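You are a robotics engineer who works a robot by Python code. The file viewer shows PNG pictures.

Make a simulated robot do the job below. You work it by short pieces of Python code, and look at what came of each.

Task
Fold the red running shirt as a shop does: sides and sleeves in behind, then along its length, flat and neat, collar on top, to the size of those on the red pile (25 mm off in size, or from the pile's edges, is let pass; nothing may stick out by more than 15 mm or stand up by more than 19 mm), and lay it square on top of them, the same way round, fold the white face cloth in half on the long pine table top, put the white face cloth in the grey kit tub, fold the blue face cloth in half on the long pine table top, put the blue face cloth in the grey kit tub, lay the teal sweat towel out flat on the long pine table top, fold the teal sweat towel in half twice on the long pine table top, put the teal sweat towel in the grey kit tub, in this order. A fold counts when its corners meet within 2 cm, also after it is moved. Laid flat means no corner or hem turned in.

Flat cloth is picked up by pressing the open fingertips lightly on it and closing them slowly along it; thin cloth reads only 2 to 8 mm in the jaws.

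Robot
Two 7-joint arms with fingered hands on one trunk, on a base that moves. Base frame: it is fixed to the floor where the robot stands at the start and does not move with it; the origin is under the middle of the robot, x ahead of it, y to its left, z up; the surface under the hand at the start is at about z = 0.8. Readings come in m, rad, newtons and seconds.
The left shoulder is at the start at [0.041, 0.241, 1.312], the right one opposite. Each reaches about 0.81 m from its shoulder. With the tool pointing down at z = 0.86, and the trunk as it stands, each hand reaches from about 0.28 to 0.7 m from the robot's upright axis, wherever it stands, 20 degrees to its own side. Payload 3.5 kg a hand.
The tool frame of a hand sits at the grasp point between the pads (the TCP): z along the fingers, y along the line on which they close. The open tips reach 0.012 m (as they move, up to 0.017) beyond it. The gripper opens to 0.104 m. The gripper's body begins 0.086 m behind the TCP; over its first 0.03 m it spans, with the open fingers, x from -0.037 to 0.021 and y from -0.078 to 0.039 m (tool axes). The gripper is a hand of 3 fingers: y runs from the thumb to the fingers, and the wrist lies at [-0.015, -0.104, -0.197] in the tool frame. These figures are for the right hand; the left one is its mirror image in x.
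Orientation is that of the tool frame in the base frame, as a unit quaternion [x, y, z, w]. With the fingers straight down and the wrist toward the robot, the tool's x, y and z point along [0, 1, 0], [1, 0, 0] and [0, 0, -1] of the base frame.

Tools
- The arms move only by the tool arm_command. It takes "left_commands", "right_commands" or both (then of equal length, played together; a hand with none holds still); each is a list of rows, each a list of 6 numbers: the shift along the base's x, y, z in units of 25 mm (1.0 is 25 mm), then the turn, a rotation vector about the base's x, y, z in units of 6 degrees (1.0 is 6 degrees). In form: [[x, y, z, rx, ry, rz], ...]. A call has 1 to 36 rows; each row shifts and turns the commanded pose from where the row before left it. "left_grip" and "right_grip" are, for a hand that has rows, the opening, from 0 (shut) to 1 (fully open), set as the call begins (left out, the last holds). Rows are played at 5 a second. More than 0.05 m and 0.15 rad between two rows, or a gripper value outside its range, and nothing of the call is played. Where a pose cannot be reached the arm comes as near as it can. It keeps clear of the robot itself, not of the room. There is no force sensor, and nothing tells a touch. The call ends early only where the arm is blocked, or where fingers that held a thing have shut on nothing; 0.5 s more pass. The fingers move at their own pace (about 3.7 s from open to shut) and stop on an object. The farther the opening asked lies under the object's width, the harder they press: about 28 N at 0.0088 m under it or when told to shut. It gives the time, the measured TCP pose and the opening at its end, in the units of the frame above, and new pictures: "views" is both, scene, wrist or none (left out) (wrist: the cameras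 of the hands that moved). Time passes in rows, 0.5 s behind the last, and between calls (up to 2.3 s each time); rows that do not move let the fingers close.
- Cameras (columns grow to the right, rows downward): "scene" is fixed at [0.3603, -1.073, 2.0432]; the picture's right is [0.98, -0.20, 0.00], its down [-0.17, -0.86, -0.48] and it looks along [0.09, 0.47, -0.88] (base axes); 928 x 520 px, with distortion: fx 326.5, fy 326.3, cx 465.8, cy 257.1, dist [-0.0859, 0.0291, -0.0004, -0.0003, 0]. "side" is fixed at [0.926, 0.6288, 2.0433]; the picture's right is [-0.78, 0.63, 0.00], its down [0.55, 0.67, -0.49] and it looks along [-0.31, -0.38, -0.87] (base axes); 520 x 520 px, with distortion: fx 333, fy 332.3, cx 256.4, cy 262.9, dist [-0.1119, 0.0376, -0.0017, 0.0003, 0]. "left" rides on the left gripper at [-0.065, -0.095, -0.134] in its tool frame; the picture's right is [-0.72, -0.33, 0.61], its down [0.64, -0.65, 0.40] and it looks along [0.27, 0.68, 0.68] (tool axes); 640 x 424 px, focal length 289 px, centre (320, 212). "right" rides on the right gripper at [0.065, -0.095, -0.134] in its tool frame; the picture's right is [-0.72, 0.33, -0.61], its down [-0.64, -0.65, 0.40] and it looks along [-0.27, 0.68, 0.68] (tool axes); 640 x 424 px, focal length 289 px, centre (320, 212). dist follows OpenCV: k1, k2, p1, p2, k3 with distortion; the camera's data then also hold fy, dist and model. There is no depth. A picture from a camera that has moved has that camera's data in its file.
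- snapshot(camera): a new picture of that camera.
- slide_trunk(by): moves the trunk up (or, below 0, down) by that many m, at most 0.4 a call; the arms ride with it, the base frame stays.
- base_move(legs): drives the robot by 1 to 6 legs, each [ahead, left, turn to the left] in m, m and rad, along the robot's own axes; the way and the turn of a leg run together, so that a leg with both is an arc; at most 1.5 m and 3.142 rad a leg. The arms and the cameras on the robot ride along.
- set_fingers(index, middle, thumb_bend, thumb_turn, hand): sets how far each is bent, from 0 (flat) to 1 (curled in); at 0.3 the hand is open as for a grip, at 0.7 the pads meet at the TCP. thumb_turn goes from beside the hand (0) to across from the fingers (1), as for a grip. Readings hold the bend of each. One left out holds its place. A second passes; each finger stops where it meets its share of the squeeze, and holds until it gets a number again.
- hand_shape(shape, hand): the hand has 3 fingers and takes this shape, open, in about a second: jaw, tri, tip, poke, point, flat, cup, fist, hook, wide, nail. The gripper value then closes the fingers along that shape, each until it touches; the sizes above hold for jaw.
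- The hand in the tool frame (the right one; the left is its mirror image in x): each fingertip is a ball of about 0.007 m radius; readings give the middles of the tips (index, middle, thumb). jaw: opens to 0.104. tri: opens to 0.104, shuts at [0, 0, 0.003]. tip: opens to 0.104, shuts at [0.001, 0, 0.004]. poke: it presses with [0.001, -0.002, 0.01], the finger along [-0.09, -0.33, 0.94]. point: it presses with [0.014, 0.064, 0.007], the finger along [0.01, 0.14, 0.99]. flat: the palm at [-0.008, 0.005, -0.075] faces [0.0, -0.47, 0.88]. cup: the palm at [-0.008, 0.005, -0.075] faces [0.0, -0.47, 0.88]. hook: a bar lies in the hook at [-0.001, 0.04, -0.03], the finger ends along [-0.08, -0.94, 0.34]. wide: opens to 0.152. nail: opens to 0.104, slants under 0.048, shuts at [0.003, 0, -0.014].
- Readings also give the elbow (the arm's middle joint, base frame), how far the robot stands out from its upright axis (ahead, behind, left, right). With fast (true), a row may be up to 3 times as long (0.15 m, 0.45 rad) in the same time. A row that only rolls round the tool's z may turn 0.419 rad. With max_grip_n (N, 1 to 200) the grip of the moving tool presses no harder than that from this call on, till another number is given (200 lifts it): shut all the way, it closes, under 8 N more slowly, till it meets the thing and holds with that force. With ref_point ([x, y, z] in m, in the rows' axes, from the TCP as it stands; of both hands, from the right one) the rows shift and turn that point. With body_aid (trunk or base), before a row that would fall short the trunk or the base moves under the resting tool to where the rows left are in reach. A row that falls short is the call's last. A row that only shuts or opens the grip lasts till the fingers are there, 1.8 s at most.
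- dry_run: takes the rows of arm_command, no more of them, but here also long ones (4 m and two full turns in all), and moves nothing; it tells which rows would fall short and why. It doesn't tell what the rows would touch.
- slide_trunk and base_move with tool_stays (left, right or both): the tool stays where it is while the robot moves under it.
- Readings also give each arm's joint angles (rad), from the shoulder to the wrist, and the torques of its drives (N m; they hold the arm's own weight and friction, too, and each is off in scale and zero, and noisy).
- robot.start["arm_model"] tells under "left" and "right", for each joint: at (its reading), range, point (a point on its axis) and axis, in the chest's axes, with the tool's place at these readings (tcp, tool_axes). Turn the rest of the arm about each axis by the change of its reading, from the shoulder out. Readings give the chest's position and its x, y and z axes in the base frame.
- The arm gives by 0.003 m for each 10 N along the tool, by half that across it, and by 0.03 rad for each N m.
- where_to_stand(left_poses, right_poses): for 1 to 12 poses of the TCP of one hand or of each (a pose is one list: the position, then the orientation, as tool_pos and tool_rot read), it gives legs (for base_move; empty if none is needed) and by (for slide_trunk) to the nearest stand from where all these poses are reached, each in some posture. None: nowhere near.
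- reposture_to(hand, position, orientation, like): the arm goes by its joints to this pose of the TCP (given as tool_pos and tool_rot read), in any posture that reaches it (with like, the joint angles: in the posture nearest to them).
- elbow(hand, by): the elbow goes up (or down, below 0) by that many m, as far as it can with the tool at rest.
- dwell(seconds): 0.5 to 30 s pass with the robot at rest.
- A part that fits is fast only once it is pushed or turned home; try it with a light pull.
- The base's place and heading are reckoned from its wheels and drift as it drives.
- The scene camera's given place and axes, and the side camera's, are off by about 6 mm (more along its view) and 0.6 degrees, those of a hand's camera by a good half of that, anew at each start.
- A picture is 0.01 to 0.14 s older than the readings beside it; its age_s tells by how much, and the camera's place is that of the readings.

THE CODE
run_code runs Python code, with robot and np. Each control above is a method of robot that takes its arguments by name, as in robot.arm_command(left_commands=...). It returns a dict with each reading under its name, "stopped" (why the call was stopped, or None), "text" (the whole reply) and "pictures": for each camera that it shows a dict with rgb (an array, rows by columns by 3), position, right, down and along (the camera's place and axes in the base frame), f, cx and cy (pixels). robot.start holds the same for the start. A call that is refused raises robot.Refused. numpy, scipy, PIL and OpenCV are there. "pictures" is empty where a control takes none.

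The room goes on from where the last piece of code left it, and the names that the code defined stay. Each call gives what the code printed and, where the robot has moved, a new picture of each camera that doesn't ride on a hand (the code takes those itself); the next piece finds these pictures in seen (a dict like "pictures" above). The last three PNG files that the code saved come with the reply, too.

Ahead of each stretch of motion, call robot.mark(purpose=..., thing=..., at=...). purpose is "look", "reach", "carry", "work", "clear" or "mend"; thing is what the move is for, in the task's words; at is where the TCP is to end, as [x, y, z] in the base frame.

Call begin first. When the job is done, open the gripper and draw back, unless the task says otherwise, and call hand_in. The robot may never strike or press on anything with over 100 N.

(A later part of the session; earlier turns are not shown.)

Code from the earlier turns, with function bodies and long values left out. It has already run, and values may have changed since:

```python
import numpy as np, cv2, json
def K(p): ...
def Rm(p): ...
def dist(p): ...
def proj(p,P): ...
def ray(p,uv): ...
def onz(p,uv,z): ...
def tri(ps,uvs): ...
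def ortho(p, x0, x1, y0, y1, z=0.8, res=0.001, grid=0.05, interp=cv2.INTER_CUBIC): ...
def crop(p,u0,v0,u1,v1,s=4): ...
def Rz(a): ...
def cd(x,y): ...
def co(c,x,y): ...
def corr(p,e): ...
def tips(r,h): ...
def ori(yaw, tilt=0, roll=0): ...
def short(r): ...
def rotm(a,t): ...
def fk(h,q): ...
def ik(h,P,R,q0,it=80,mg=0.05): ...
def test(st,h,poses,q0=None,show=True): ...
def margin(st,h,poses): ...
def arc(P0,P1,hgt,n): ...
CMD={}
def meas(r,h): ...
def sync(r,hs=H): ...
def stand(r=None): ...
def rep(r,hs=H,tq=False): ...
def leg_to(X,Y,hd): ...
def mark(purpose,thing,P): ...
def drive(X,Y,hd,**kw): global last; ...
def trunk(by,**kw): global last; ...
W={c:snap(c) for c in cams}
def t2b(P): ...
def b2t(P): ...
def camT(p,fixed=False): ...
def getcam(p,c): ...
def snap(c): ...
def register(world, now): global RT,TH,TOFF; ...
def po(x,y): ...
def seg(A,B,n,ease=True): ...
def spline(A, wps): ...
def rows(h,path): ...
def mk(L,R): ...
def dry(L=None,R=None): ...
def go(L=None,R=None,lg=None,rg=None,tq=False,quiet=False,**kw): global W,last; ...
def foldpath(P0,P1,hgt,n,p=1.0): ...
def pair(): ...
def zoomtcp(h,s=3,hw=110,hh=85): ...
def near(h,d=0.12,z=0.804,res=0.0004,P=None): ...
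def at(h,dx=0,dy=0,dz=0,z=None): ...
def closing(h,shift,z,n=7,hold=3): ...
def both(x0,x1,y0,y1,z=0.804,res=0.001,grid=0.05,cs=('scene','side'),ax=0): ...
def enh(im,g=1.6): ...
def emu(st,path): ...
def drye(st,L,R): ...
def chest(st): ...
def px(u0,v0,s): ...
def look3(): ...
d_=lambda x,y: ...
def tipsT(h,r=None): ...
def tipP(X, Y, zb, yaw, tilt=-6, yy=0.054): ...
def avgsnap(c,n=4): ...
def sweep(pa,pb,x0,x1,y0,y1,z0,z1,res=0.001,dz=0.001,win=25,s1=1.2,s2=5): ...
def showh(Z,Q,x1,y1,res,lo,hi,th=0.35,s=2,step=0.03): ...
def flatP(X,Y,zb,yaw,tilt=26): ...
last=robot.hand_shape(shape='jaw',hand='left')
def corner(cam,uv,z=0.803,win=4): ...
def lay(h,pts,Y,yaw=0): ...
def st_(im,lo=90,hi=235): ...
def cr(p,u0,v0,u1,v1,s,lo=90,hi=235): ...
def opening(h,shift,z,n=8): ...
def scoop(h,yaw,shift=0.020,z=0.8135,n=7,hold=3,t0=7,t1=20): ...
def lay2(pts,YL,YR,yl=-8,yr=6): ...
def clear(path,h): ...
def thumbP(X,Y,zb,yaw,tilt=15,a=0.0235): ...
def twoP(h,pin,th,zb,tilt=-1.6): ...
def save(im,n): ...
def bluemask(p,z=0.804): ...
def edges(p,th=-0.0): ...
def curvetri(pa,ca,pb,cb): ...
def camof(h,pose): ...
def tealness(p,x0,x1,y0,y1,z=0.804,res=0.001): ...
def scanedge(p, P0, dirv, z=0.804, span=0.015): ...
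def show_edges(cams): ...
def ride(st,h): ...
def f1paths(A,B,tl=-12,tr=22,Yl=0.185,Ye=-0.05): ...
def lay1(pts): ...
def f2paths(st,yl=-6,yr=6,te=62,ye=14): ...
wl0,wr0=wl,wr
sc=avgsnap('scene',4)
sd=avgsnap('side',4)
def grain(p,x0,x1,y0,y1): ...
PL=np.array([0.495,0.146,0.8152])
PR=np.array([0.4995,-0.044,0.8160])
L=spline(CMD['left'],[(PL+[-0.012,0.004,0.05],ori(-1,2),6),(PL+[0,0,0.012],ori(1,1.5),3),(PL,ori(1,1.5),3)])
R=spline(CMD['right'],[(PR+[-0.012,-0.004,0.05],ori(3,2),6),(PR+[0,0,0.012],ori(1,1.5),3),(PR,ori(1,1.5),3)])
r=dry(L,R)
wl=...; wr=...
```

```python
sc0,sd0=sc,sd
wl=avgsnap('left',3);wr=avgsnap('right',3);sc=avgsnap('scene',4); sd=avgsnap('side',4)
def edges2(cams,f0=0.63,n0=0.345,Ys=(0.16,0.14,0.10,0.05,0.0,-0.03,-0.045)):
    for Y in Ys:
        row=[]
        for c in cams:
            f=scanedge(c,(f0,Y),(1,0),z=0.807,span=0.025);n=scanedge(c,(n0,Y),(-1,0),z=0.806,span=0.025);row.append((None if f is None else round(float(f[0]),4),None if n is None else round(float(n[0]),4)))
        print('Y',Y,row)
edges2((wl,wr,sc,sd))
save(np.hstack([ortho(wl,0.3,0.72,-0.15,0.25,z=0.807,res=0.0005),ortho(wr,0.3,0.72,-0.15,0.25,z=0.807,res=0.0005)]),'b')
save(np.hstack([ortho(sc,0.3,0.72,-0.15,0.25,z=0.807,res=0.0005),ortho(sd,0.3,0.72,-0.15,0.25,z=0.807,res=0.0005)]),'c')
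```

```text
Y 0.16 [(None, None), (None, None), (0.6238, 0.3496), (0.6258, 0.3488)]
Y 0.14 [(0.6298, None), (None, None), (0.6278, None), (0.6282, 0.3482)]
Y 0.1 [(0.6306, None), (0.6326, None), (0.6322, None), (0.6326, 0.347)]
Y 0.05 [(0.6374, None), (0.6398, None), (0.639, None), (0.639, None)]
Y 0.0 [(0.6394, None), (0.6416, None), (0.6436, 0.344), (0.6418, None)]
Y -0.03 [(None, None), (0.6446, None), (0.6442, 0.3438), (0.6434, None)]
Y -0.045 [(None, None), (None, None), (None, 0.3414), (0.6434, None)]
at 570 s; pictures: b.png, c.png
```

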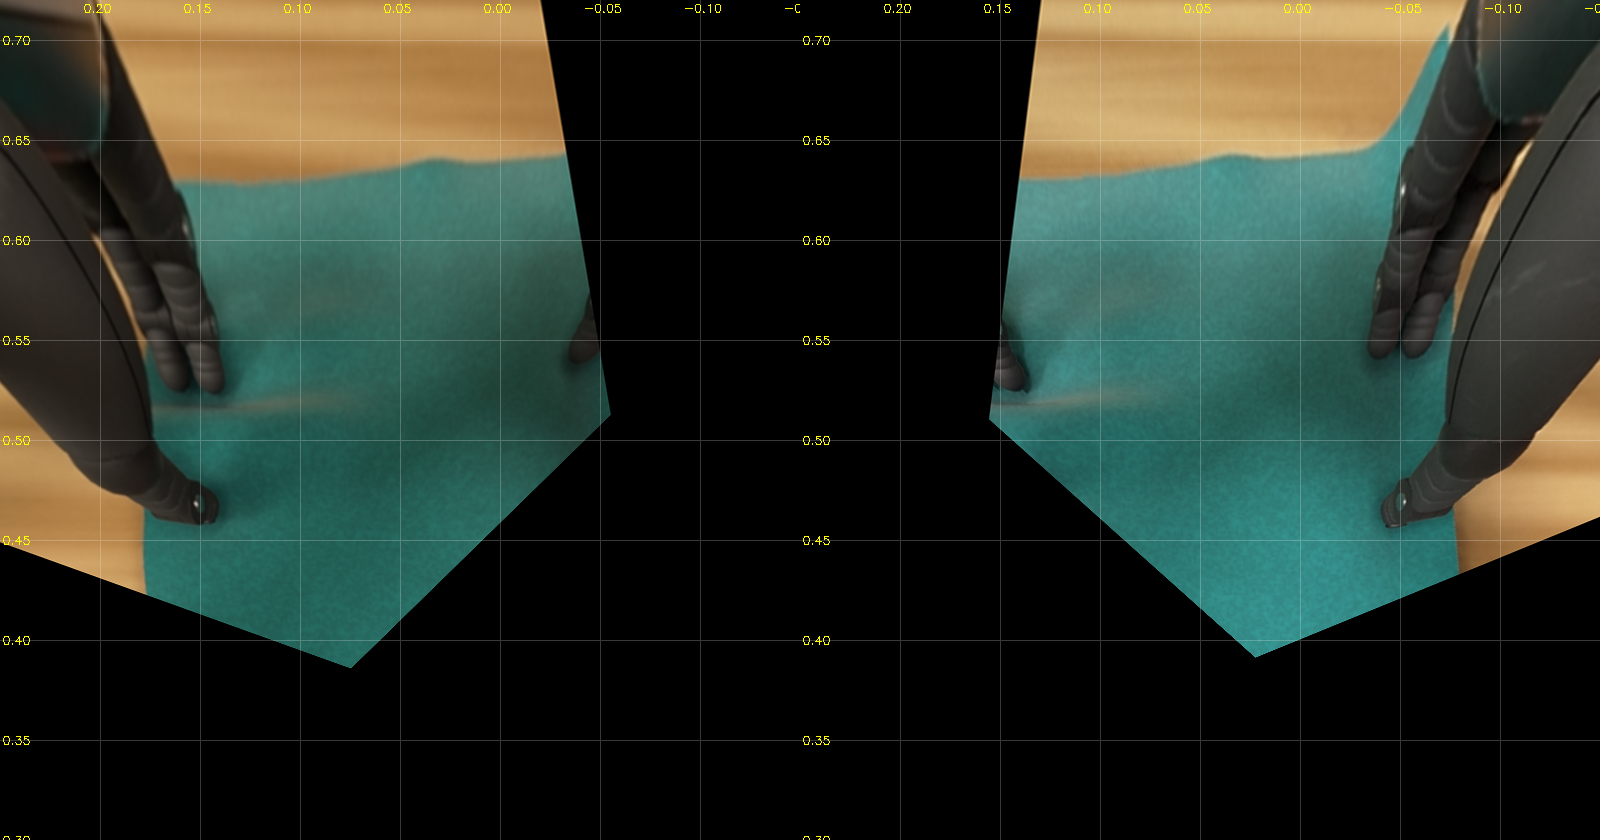

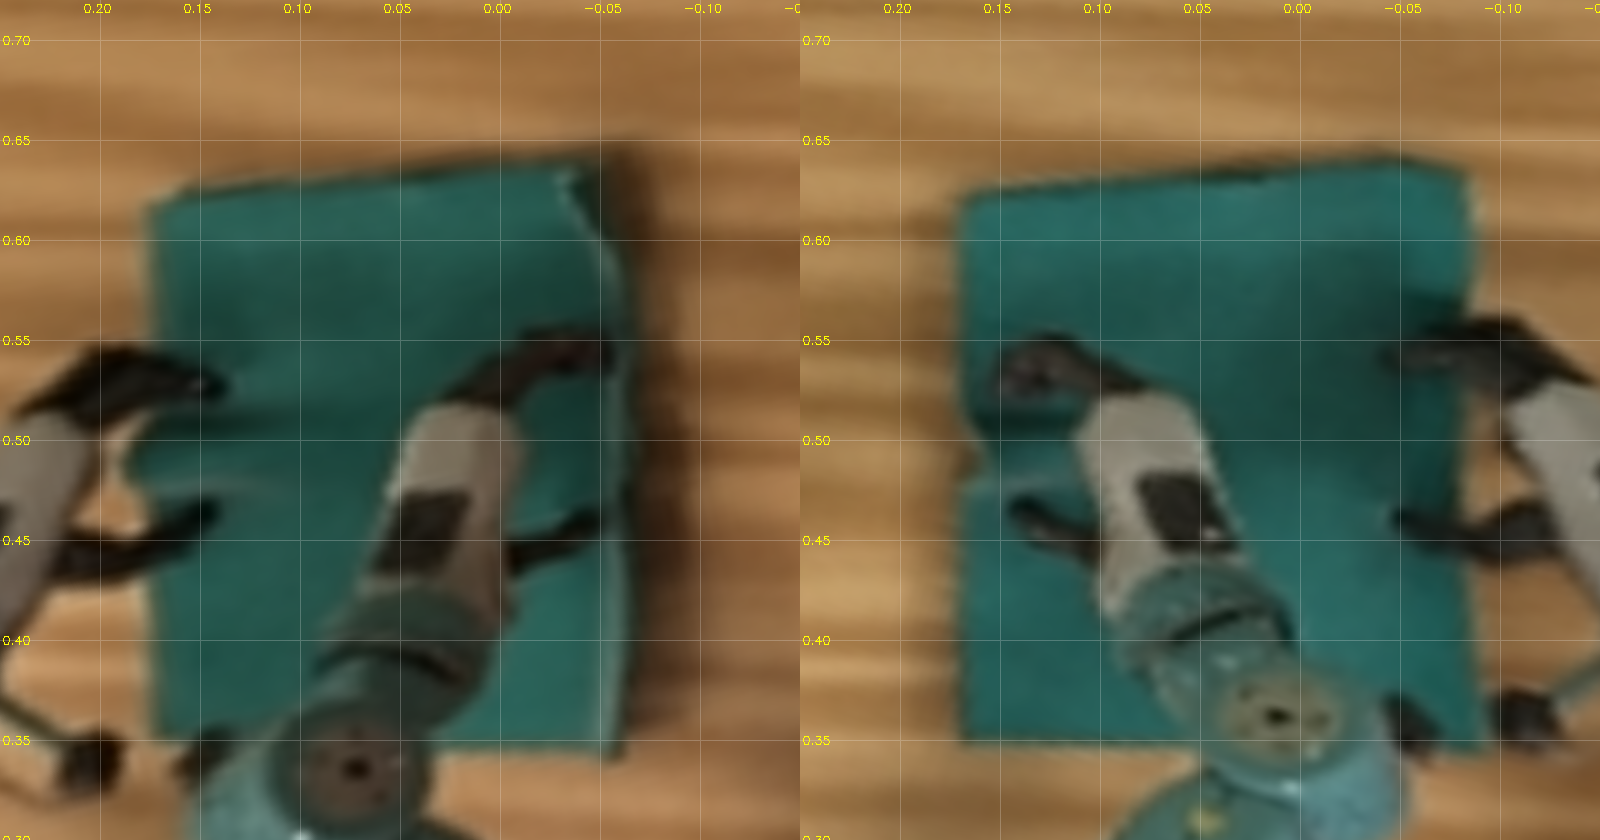

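```python
go(closing('left',0,0.8154,10,4),closing('right',0,0.8162,10,4),0,0,views='wrist',tq=True)
wl=avgsnap('left',2);wr=avgsnap('right',2);sc=avgsnap('scene',4); sd=avgsnap('side',4)
save(np.hstack([wl['rgb'],wr['rgb']]),'a')
edges2((wl,wr,sc,sd),0.608,0.37)
save(np.hstack([ortho(sc,0.3,0.72,-0.15,0.25,z=0.807,res=0.0005),ortho(sd,0.3,0.72,-0.15,0.25,z=0.807,res=0.0005)]),'c')
print(tips(last,'left'),tips(last,'right'))
```

```text
t 575.6 stopped None stand [-0.223  0.051  0.227 -0.186]
  left [0.4948 0.1451 0.8179] d(mm) [-0.2 -0.9  2.5] drot [-0.1 -0.2 -0.1] w 0.0034 tipz [0.8073 0.8077 0.8082] q [ 1.5   0.19 -1.44  0.92  0.79 -1.    0.92]
    tq [18.68, 0.27, 3.59, 0.6, -0.34, -0.29, 0.02] tips [[-0.0076, 0.0092, 0.0039], [0.0134, 0.0083, 0.0034], [-0.005, -0.0082, 0.0025]] bend [0.67, 0.7, 0.68, 1.0]
  right [ 0.4995 -0.0427  0.819 ] d(mm) [0.  1.3 2.8] drot [0.1 0.  0.1] w 0.0 tipz [0.8086 0.8065 0.8085] q [ 1.29  0.09 -0.88  0.88  0.43 -1.12  0.62]
    tq [12.43, 0.55, 2.06, 2.36, -0.36, -0.14, -0.08] tips [[0.0074, 0.0017, 0.0035], [-0.0126, 0.0036, 0.0056], [-0.0004, -0.015, 0.0031]] bend [0.7, 0.71, 0.64, 1.0]
Y 0.16 [(None, None), (None, None), (0.6052, 0.3678), (0.6098, 0.365)]
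Y 0.14 [(0.6064, None), (None, None), (0.6114, None), (0.611, 0.3648)]
Y 0.1 [(0.6084, None), (0.6106, None), (0.6138, None), (0.6138, 0.3622)]
Y 0.05 [(0.6126, None), (0.6144, None), (0.6162, None), (0.616, None)]
Y 0.0 [(0.6118, None), (0.6138, None), (0.6154, 0.3632), (0.6146, None)]
Y -0.03 [(0.6106, None), (0.6126, None), (0.6146, 0.3656), (0.6132, None)]
Y -0.045 [(None, None), (0.6166, None), (None, 0.3656), (0.612, None)]
[[0.5042 0.1376 0.8143]
 [0.503  0.1586 0.8147]
 [0.4868 0.14   0.8152]] [[ 0.5012 -0.0353  0.8156]
 [ 0.5035 -0.0552  0.8135]
 [ 0.4846 -0.0434  0.8155]]
at 576 s; pictures: scene, side, a.png, c.png
```

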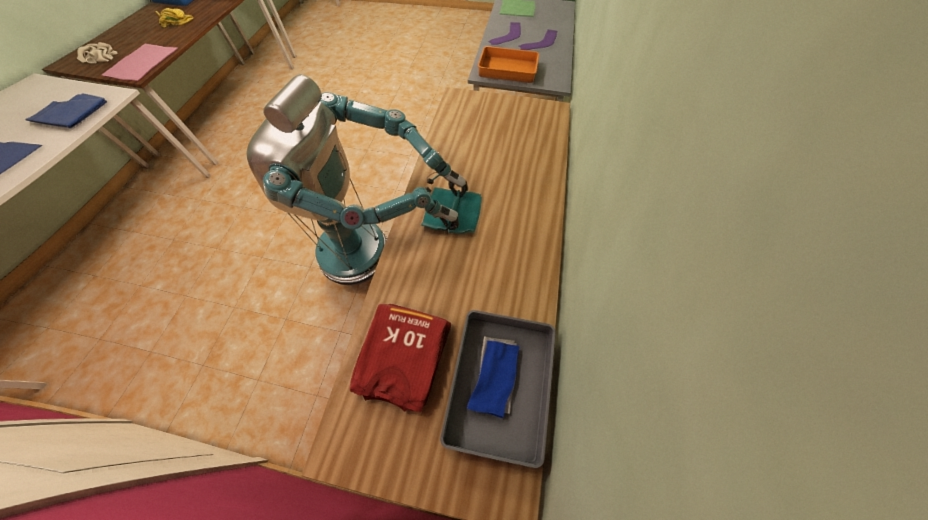

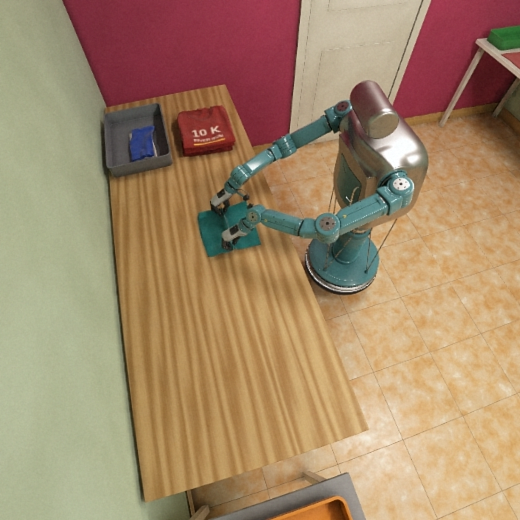

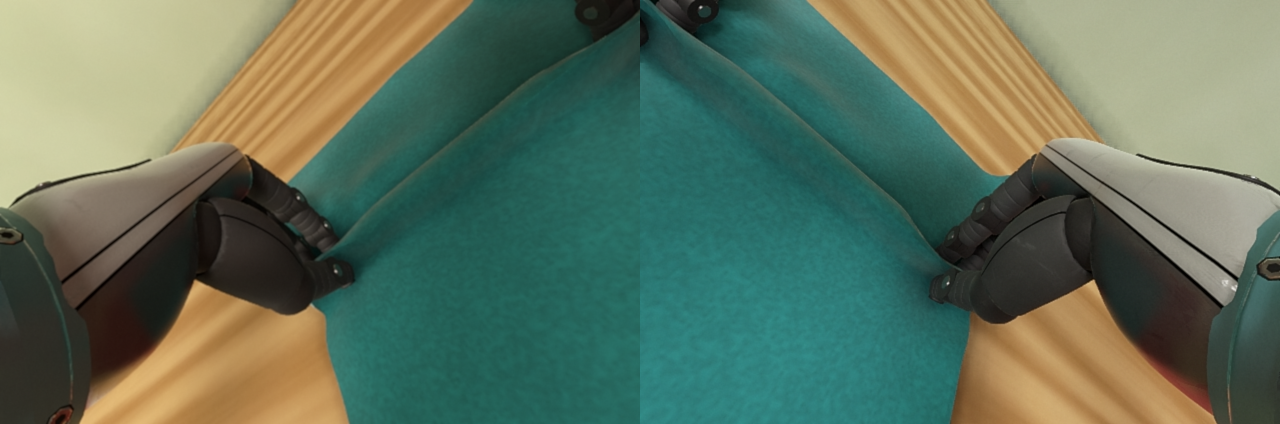

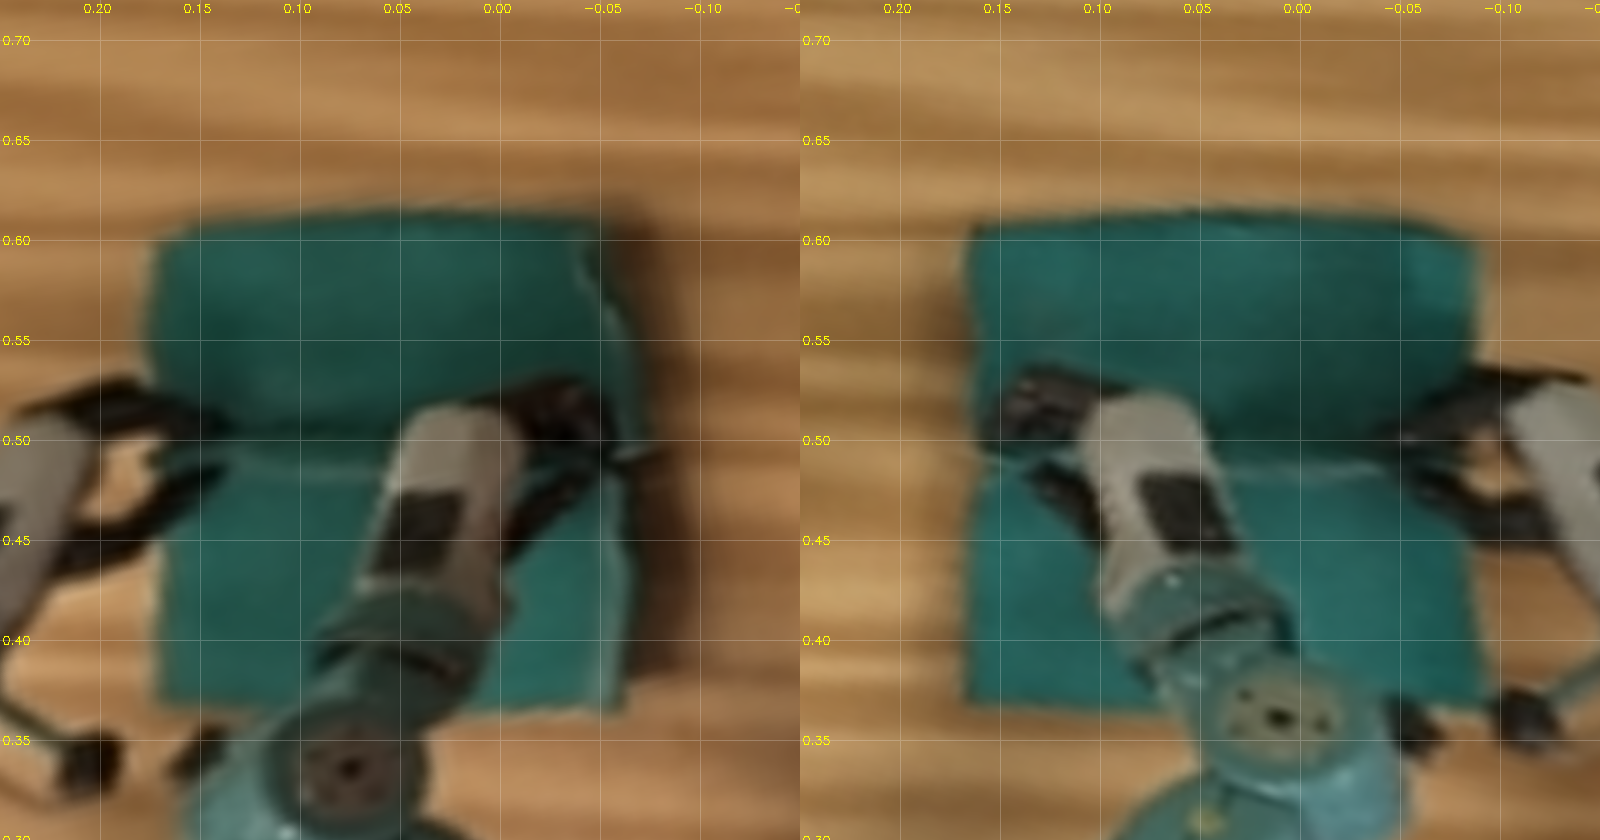

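```python
L=spline(CMD['left'],[(np.array([0.494,0.146,0.86]),ori(0,2),3),(np.array([0.485,0.146,0.945]),ori(-1,5),4),(np.array([0.44,0.146,0.978]),ori(-3,9),4)])
R=spline(CMD['right'],[(np.array([0.499,-0.044,0.861]),ori(1,2),3),(np.array([0.491,-0.044,0.946]),ori(2,5),4),(np.array([0.446,-0.044,0.979]),ori(3,9),4)])
r=dry(L,R)
if 'fall short' not in r['text']:
    mark('work','teal sweat towel',L[-1][0])
    go(L,R,views='wrist',tq=True)
    wl=avgsnap('left',2);wr=avgsnap('right',2)
    save(np.hstack([wl['rgb'],wr['rgb']]),'a')
    sc=avgsnap('scene',4); sd=avgsnap('side',4)
    save(np.hstack([cr(sc,405,155,475,235,12,0,200),cr(sd,205,180,275,260,12,10,220)]),'b')
```

```text
every row is in reach
left fingertips at the last pose, as now bent (base frame): [[0.474, -0.025, 0.975], [0.48, -0.006, 0.976], [0.458, -0.015, 0.975]]
right fingertips at the last pose, as now bent (base frame): [[0.407, -0.187, 0.975], [0.403, -0.206, 0.974], [0.388, -0.189, 0.973]]
t 578.9 stopped None stand [-0.223  0.051  0.227 -0.186]
  left [0.4405 0.1461 0.9779] d(mm) [ 0.5  0.1 -0.1] drot [0.3 0.1 0.1] w 0.0031 tipz [0.9677 0.9685 0.9671] q [ 1.7   0.44 -1.36  1.53  0.81 -1.33  1.04]
    tq [21.22, -0.24, 7.56, 0.45, -0.78, 0.36, 0.08] tips [[-0.007, 0.0098, 0.0047], [0.0131, 0.0076, 0.0037], [-0.005, -0.0082, 0.0025]] bend [0.67, 0.7, 0.68, 1.0]
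  right [ 0.4468 -0.044   0.9787] d(mm) [ 0.8  0.  -0.3] drot [ 0.1  0.2 -0.1] w 0.0 tipz [0.9681 0.9667 0.9663] q [ 1.37  0.26 -0.83  1.5   0.47 -1.55  0.73]
    tq [14.43, -0.39, 4.12, 2.63, -0.5, 0.6, -0.06] tips [[0.0074, 0.003, 0.0041], [-0.0126, 0.0036, 0.0056], [-0.0004, -0.015, 0.0031]] bend [0.7, 0.7, 0.64, 1.0]
at 582 s; pictures: scene, side, a.png, b.png
```

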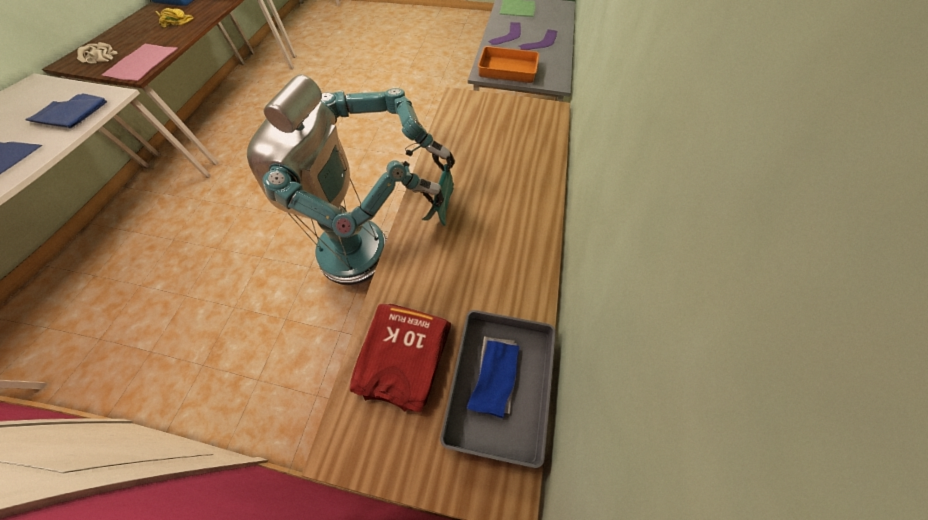

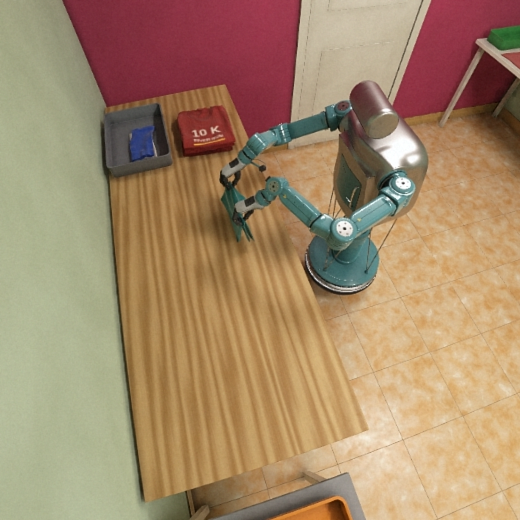

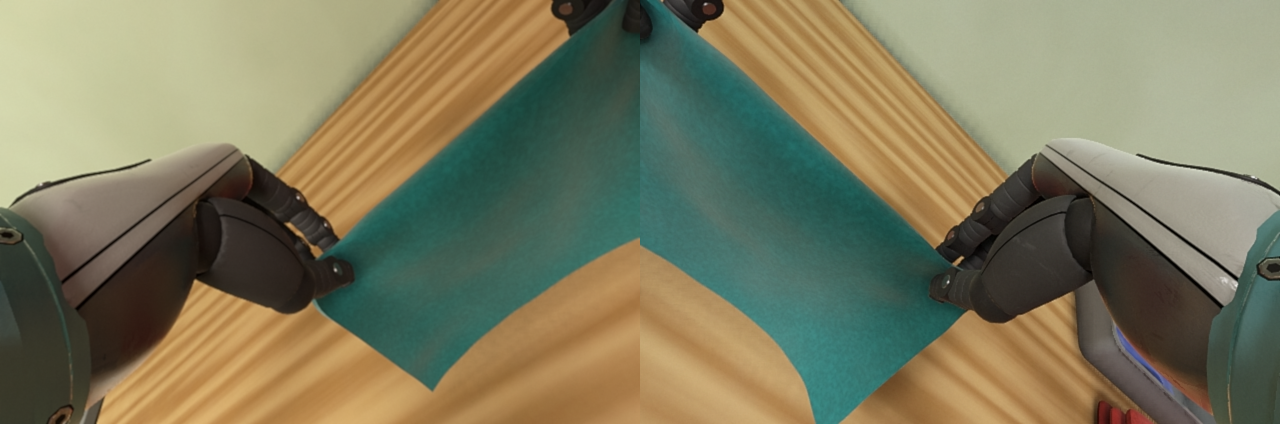

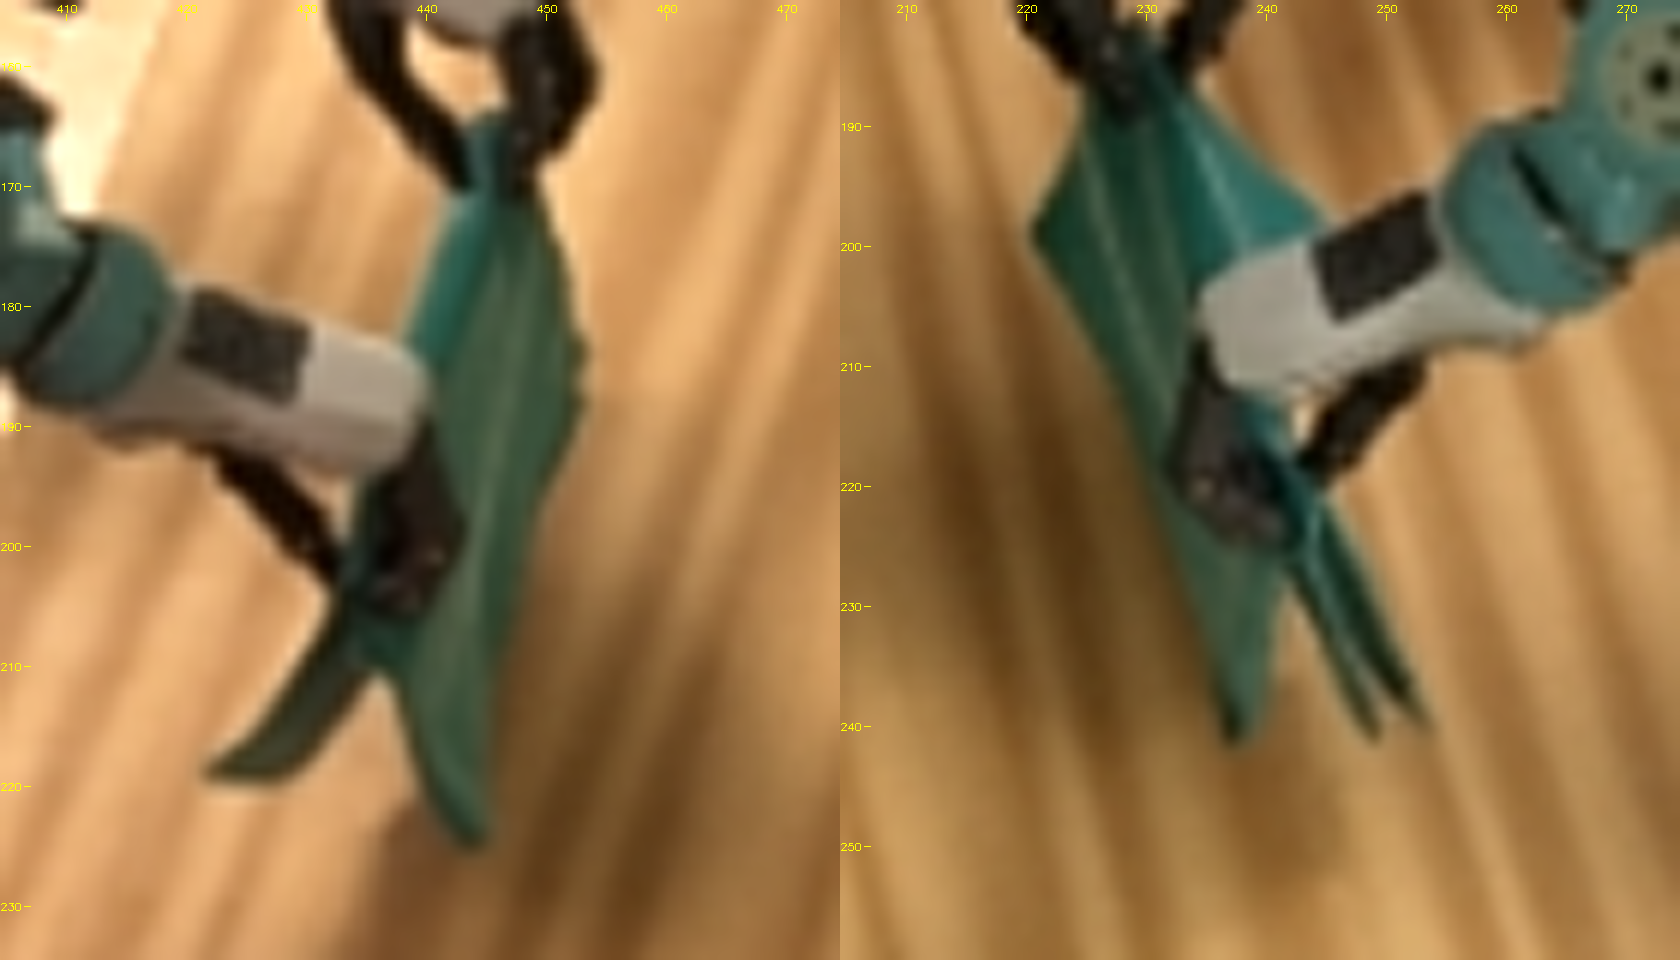

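```python
print('near-left outer',tri([wl,sd],[(433,391),(253.5,240.3)]))
print('near-right',tri([sc,wr],[(421.7,219),(181,430)]))
print('far-left',tri([sc,sd],[(453,185),(237.5,241.5)]))
print('far-right',tri([sc,sd],[(444,225),(220.5,199)]))
print('near-left inner at z .85',onz(sd,(249.3,241),0.85))
# near hem curve from both hand cameras
import itertools
def hem_pts(p,us):
    im=p['rgb'];out=[]
    for u in us:
        col=im[:,u,1]-im[:,u,0];idx=np.where(col>10)[0];out.append((u,idx.max()+0.5))
    return out
A=hem_pts(wl,range(440,640,12));B=hem_pts(wr,range(2,176,2))
for a in A:
    best=min(((tri([wl,wr],[a,b])) for b in B),key=lambda t:t[1][0])
    print(a,np.round(best[0],3),best[1])
```

```text
near-left outer (array([0.3987, 0.1682, 0.8496]), [0.0019, 0.0019])
near-right (array([ 0.3767, -0.0607,  0.8571]), [0.0015, 0.0015])
far-left (array([0.4687, 0.1586, 0.8574]), [0.0001, 0.0001])
far-right (array([ 0.4844, -0.0821,  0.8704]), [0.001, 0.001])
near-left inner at z .85 [[0.4186 0.1658 0.85  ]]
(440, np.float64(378.5)) [-0.283 -0.453  2.952] [0.0004, 0.0004]
(452, np.float64(364.5)) [0.646 0.314 0.135] [0.0, 0.0]
(464, np.float64(352.5)) [0.473 0.168 0.659] [0.0, 0.0]
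(476, np.float64(340.5)) [0.439 0.132 0.762] [0.0003, 0.0003]
(488, np.float64(330.5)) [0.42  0.111 0.82 ] [0.0, 0.0]
(500, np.float64(321.5)) [0.423 0.099 0.813] [0.0, 0.0]
(512, np.float64(311.5)) [0.416 0.086 0.836] [0.0, 0.0]
(524, np.float64(303.5)) [0.417 0.076 0.831] [0.0001, 0.0001]
(536, np.float64(295.5)) [0.414 0.066 0.84 ] [0.0, 0.0]
(548, np.float64(287.5)) [0.421 0.054 0.821] [0.0001, 0.0001]
(560, np.float64(279.5)) [0.419 0.044 0.827] [0.0, 0.0]
(572, np.float64(271.5)) [0.417 0.035 0.832] [0.0, 0.0]
(584, np.float64(264.5)) [0.416 0.026 0.832] [0.0, 0.0]
(596, np.float64(257.5)) [0.416 0.017 0.83 ] [0.0, 0.0]
(608, np.float64(251.5)) [0.415 0.009 0.831] [0.0001, 0.0001]
(620, np.float64(245.5)) [0.414 0.001 0.829] [0.0001, 0.0001]
(632, np.float64(239.5)) [ 0.41  -0.003  0.841] [0.0003, 0.0003]
at 582 s; pictures: none, as the robot has not moved
```

```python
def lay3(pts):
    L=spline(CMD['left'],[(np.array([X,0.146,z]),ori(-4,t),n) for X,z,t,n in pts])
    R=spline(CMD['right'],[(np.array([X+0.005,-0.044,z+0.001]),ori(4,t),n) for X,z,t,n in pts])
    return L,R
L,R=lay3([(0.485,0.972,42,6)])
r=dry(L,R)
if 'fall short' not in r['text']:
    mark('work','teal sweat towel',L[-1][0])
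    go(L,R,views='wrist')
    wl=avgsnap('left',2);wr=avgsnap('right',2)
    save(np.hstack([wl['rgb'],wr['rgb']]),'a')
    sc=avgsnap('scene',4); sd=avgsnap('side',4)
    save(np.hstack([cr(sc,415,155,485,235,12,0,200),cr(sd,195,180,265,260,12,10,220)]),'b')
```

```text
every row is in reach
left fingertips at the last pose, as now bent (base frame): [[0.516, -0.042, 0.975], [0.523, -0.023, 0.974], [0.503, -0.033, 0.965]]
right fingertips at the last pose, as now bent (base frame): [[0.45, -0.204, 0.972], [0.446, -0.222, 0.972], [0.434, -0.207, 0.961]]
t 584.0 stopped None stand [-0.223  0.051  0.227 -0.186]
  left [0.4857 0.1461 0.9716] d(mm) [ 0.7  0.1 -0.4] drot [0.2 0.2 0.1] w 0.0023 tipz [0.9688 0.9673 0.958 ] q [ 1.49  0.52 -1.44  1.67 -0.01 -1.08  1.44]
  right [ 0.4907 -0.0441  0.9735] d(mm) [ 0.7 -0.1  0.5] drot [-0.2 -0.   0. ] w 0.0 tipz [0.9656 0.9657 0.9556] q [ 1.13  0.37 -0.92  1.65 -0.13 -1.05  1.  ]
at 585 s; pictures: scene, side, a.png, b.png
```

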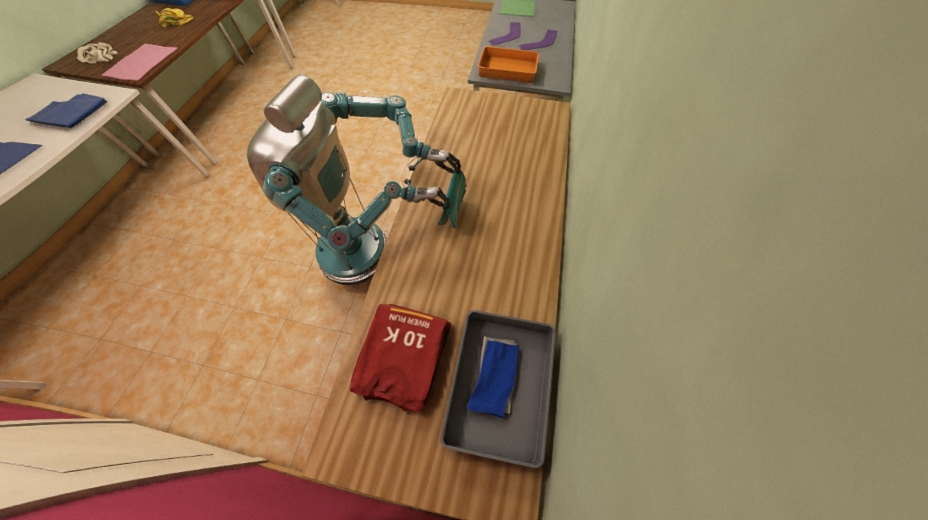

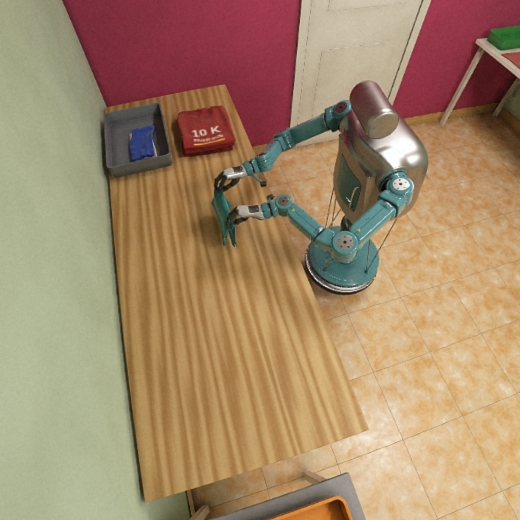

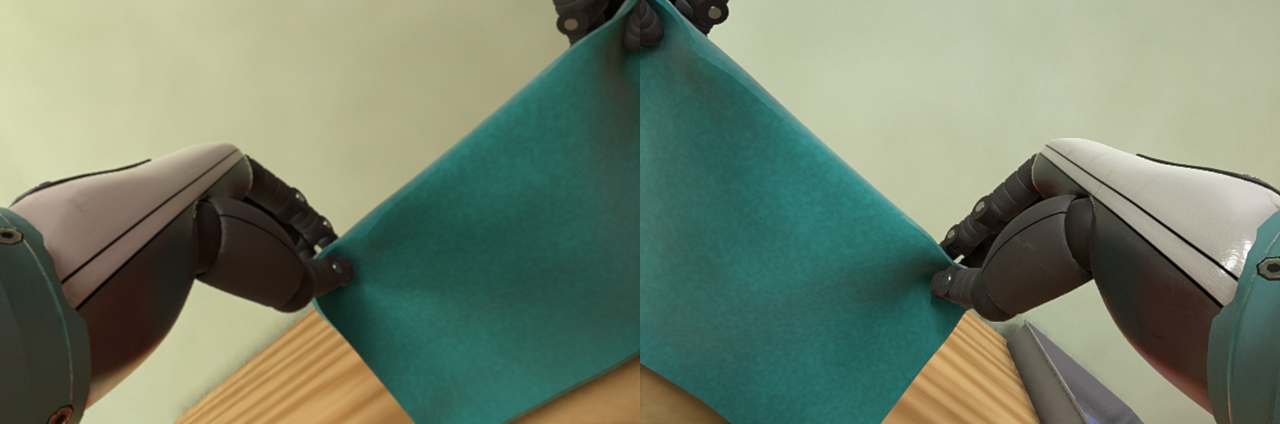

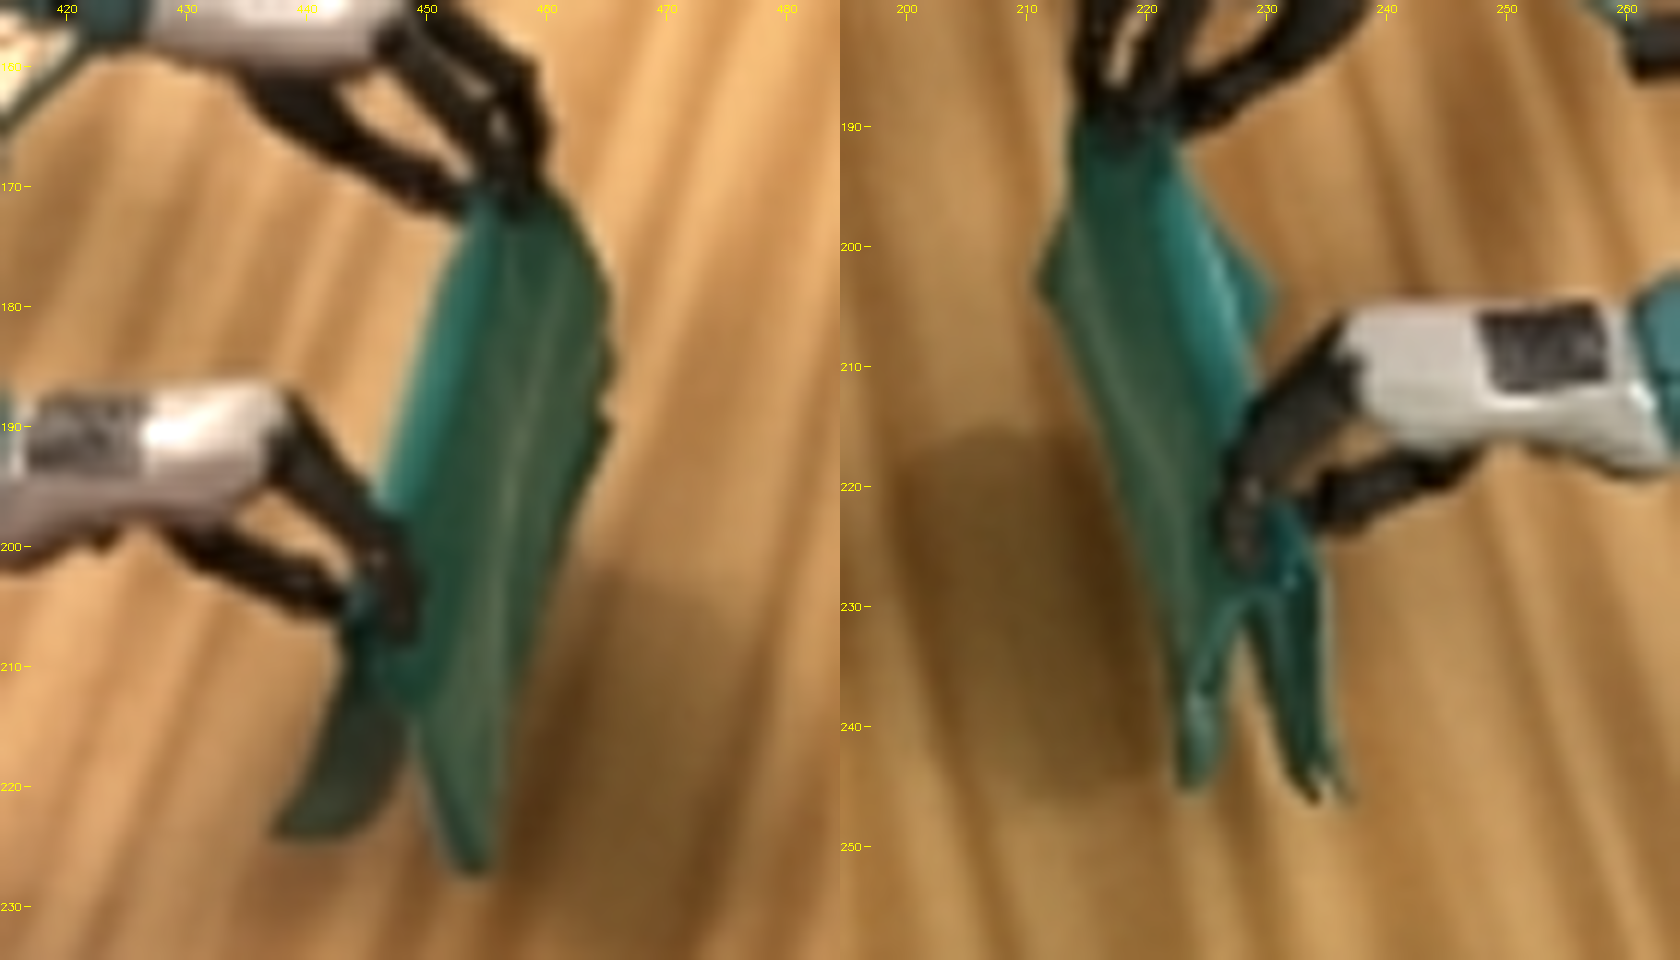

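```python
print('near-right',tri([sc,sd],[(437,224),(230.5,204)]))
print('far-right',tri([sc,sd],[(454,227.5),(210.7,203)]))
print('far-left',tri([sc,sd],[(465.5,185),(224,245.5)]))
for uv in [(237,246.5),(234,246.5)]:
    print([np.round(onz(sd,uv,z)[0],3) for z in (0.83,0.84)])
A=hem_pts(wl,range(520,640,12));B=hem_pts(wr,range(0,86,1))
for a in A:
    best=min(((tri([wl,wr],[a,b])) for b in B),key=lambda t:t[1][0])
    print(a,np.round(best[0],3),best[1])
```

```text
near-right (array([ 0.4448, -0.0639,  0.8413]), [0.0002, 0.0002])
far-right (array([ 0.5302, -0.0802,  0.8611]), [0.0029, 0.0029])
far-left (array([0.5285, 0.1655, 0.863 ]), [0.0007, 0.0007])
[array([0.474, 0.165, 0.83 ]), array([0.475, 0.172, 0.84 ])]
[array([0.487, 0.161, 0.83 ]), array([0.488, 0.168, 0.84 ])]
(520, np.float64(415.5)) [-0.007  0.033  1.387] [0.011, 0.011]
(532, np.float64(409.5)) [0.985 0.176 0.258] [0.0067, 0.0067]
(544, np.float64(402.5)) [0.804 0.13  0.463] [0.0038, 0.0038]
(556, np.float64(396.5)) [0.705 0.105 0.575] [0.0019, 0.0019]
(568, np.float64(390.5)) [0.64  0.088 0.648] [0.0006, 0.0006]
(580, np.float64(384.5)) [0.625 0.075 0.665] [0.0, 0.0]
(592, np.float64(378.5)) [0.626 0.061 0.663] [0.0, 0.0]
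(604, np.float64(372.5)) [0.648 0.045 0.637] [0.0, 0.0]
(616, np.float64(366.5)) [0.678 0.025 0.602] [0.0, 0.0]
(628, np.float64(359.5)) [0.641 0.018 0.644] [0.0001, 0.0001]
at 585 s; pictures: none, as the robot has not moved
```

```python
Q1=[(0.472,0.946,42,2),(0.425,0.927,42,3),(0.375,0.905,42,3)]
Q2=[(0.322,0.866,42,4),(0.274,0.826,42,4)]
L,R=lay3(Q1+Q2);r=dry(L,R);print(margin(stand(),'left',L),margin(stand(),'right',R))
if 'fall short' not in r['text']:
    L,R=lay3(Q1)
    mark('work','teal sweat towel',(0.274,0.146,0.826))
    go(L,R,views='wrist')
    wl=avgsnap('left',2);wr=avgsnap('right',2)
    save(np.hstack([wl['rgb'],wr['rgb']]),'a')
    sc=avgsnap('scene',4); sd=avgsnap('side',4)
    save(np.hstack([cr(sc,400,160,470,240,12,0,200),cr(sd,210,180,280,260,12,10,220)]),'b')
```

```text
every row is in reach
left fingertips at the last pose, as now bent (base frame): [[0.321, 0.036, 0.83], [0.327, 0.053, 0.828], [0.308, 0.044, 0.821]]
right fingertips at the last pose, as now bent (base frame): [[0.255, -0.126, 0.826], [0.251, -0.145, 0.826], [0.24, -0.129, 0.816]]
0.07320209895545465 0.07429023550689928
t 586.9 stopped None stand [-0.223  0.051  0.227 -0.186]
  left [0.3757 0.1464 0.9049] d(mm) [ 0.7  0.4 -0.1] drot [ 0.2 -0.1  0.1] w 0.0023 tipz [0.9022 0.9006 0.8912] q [ 1.29  0.64 -1.53  2.05 -0.27 -1.34  1.56]
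  right [ 0.3804 -0.0437  0.9061] d(mm) [0.4 0.3 0.1] drot [-0.2  0.  -0. ] w 0.0 tipz [0.8982 0.8983 0.8882] q [ 0.83  0.48 -0.97  2.04 -0.37 -1.2   1.11]
at 587 s; pictures: scene, side, a.png, b.png
```

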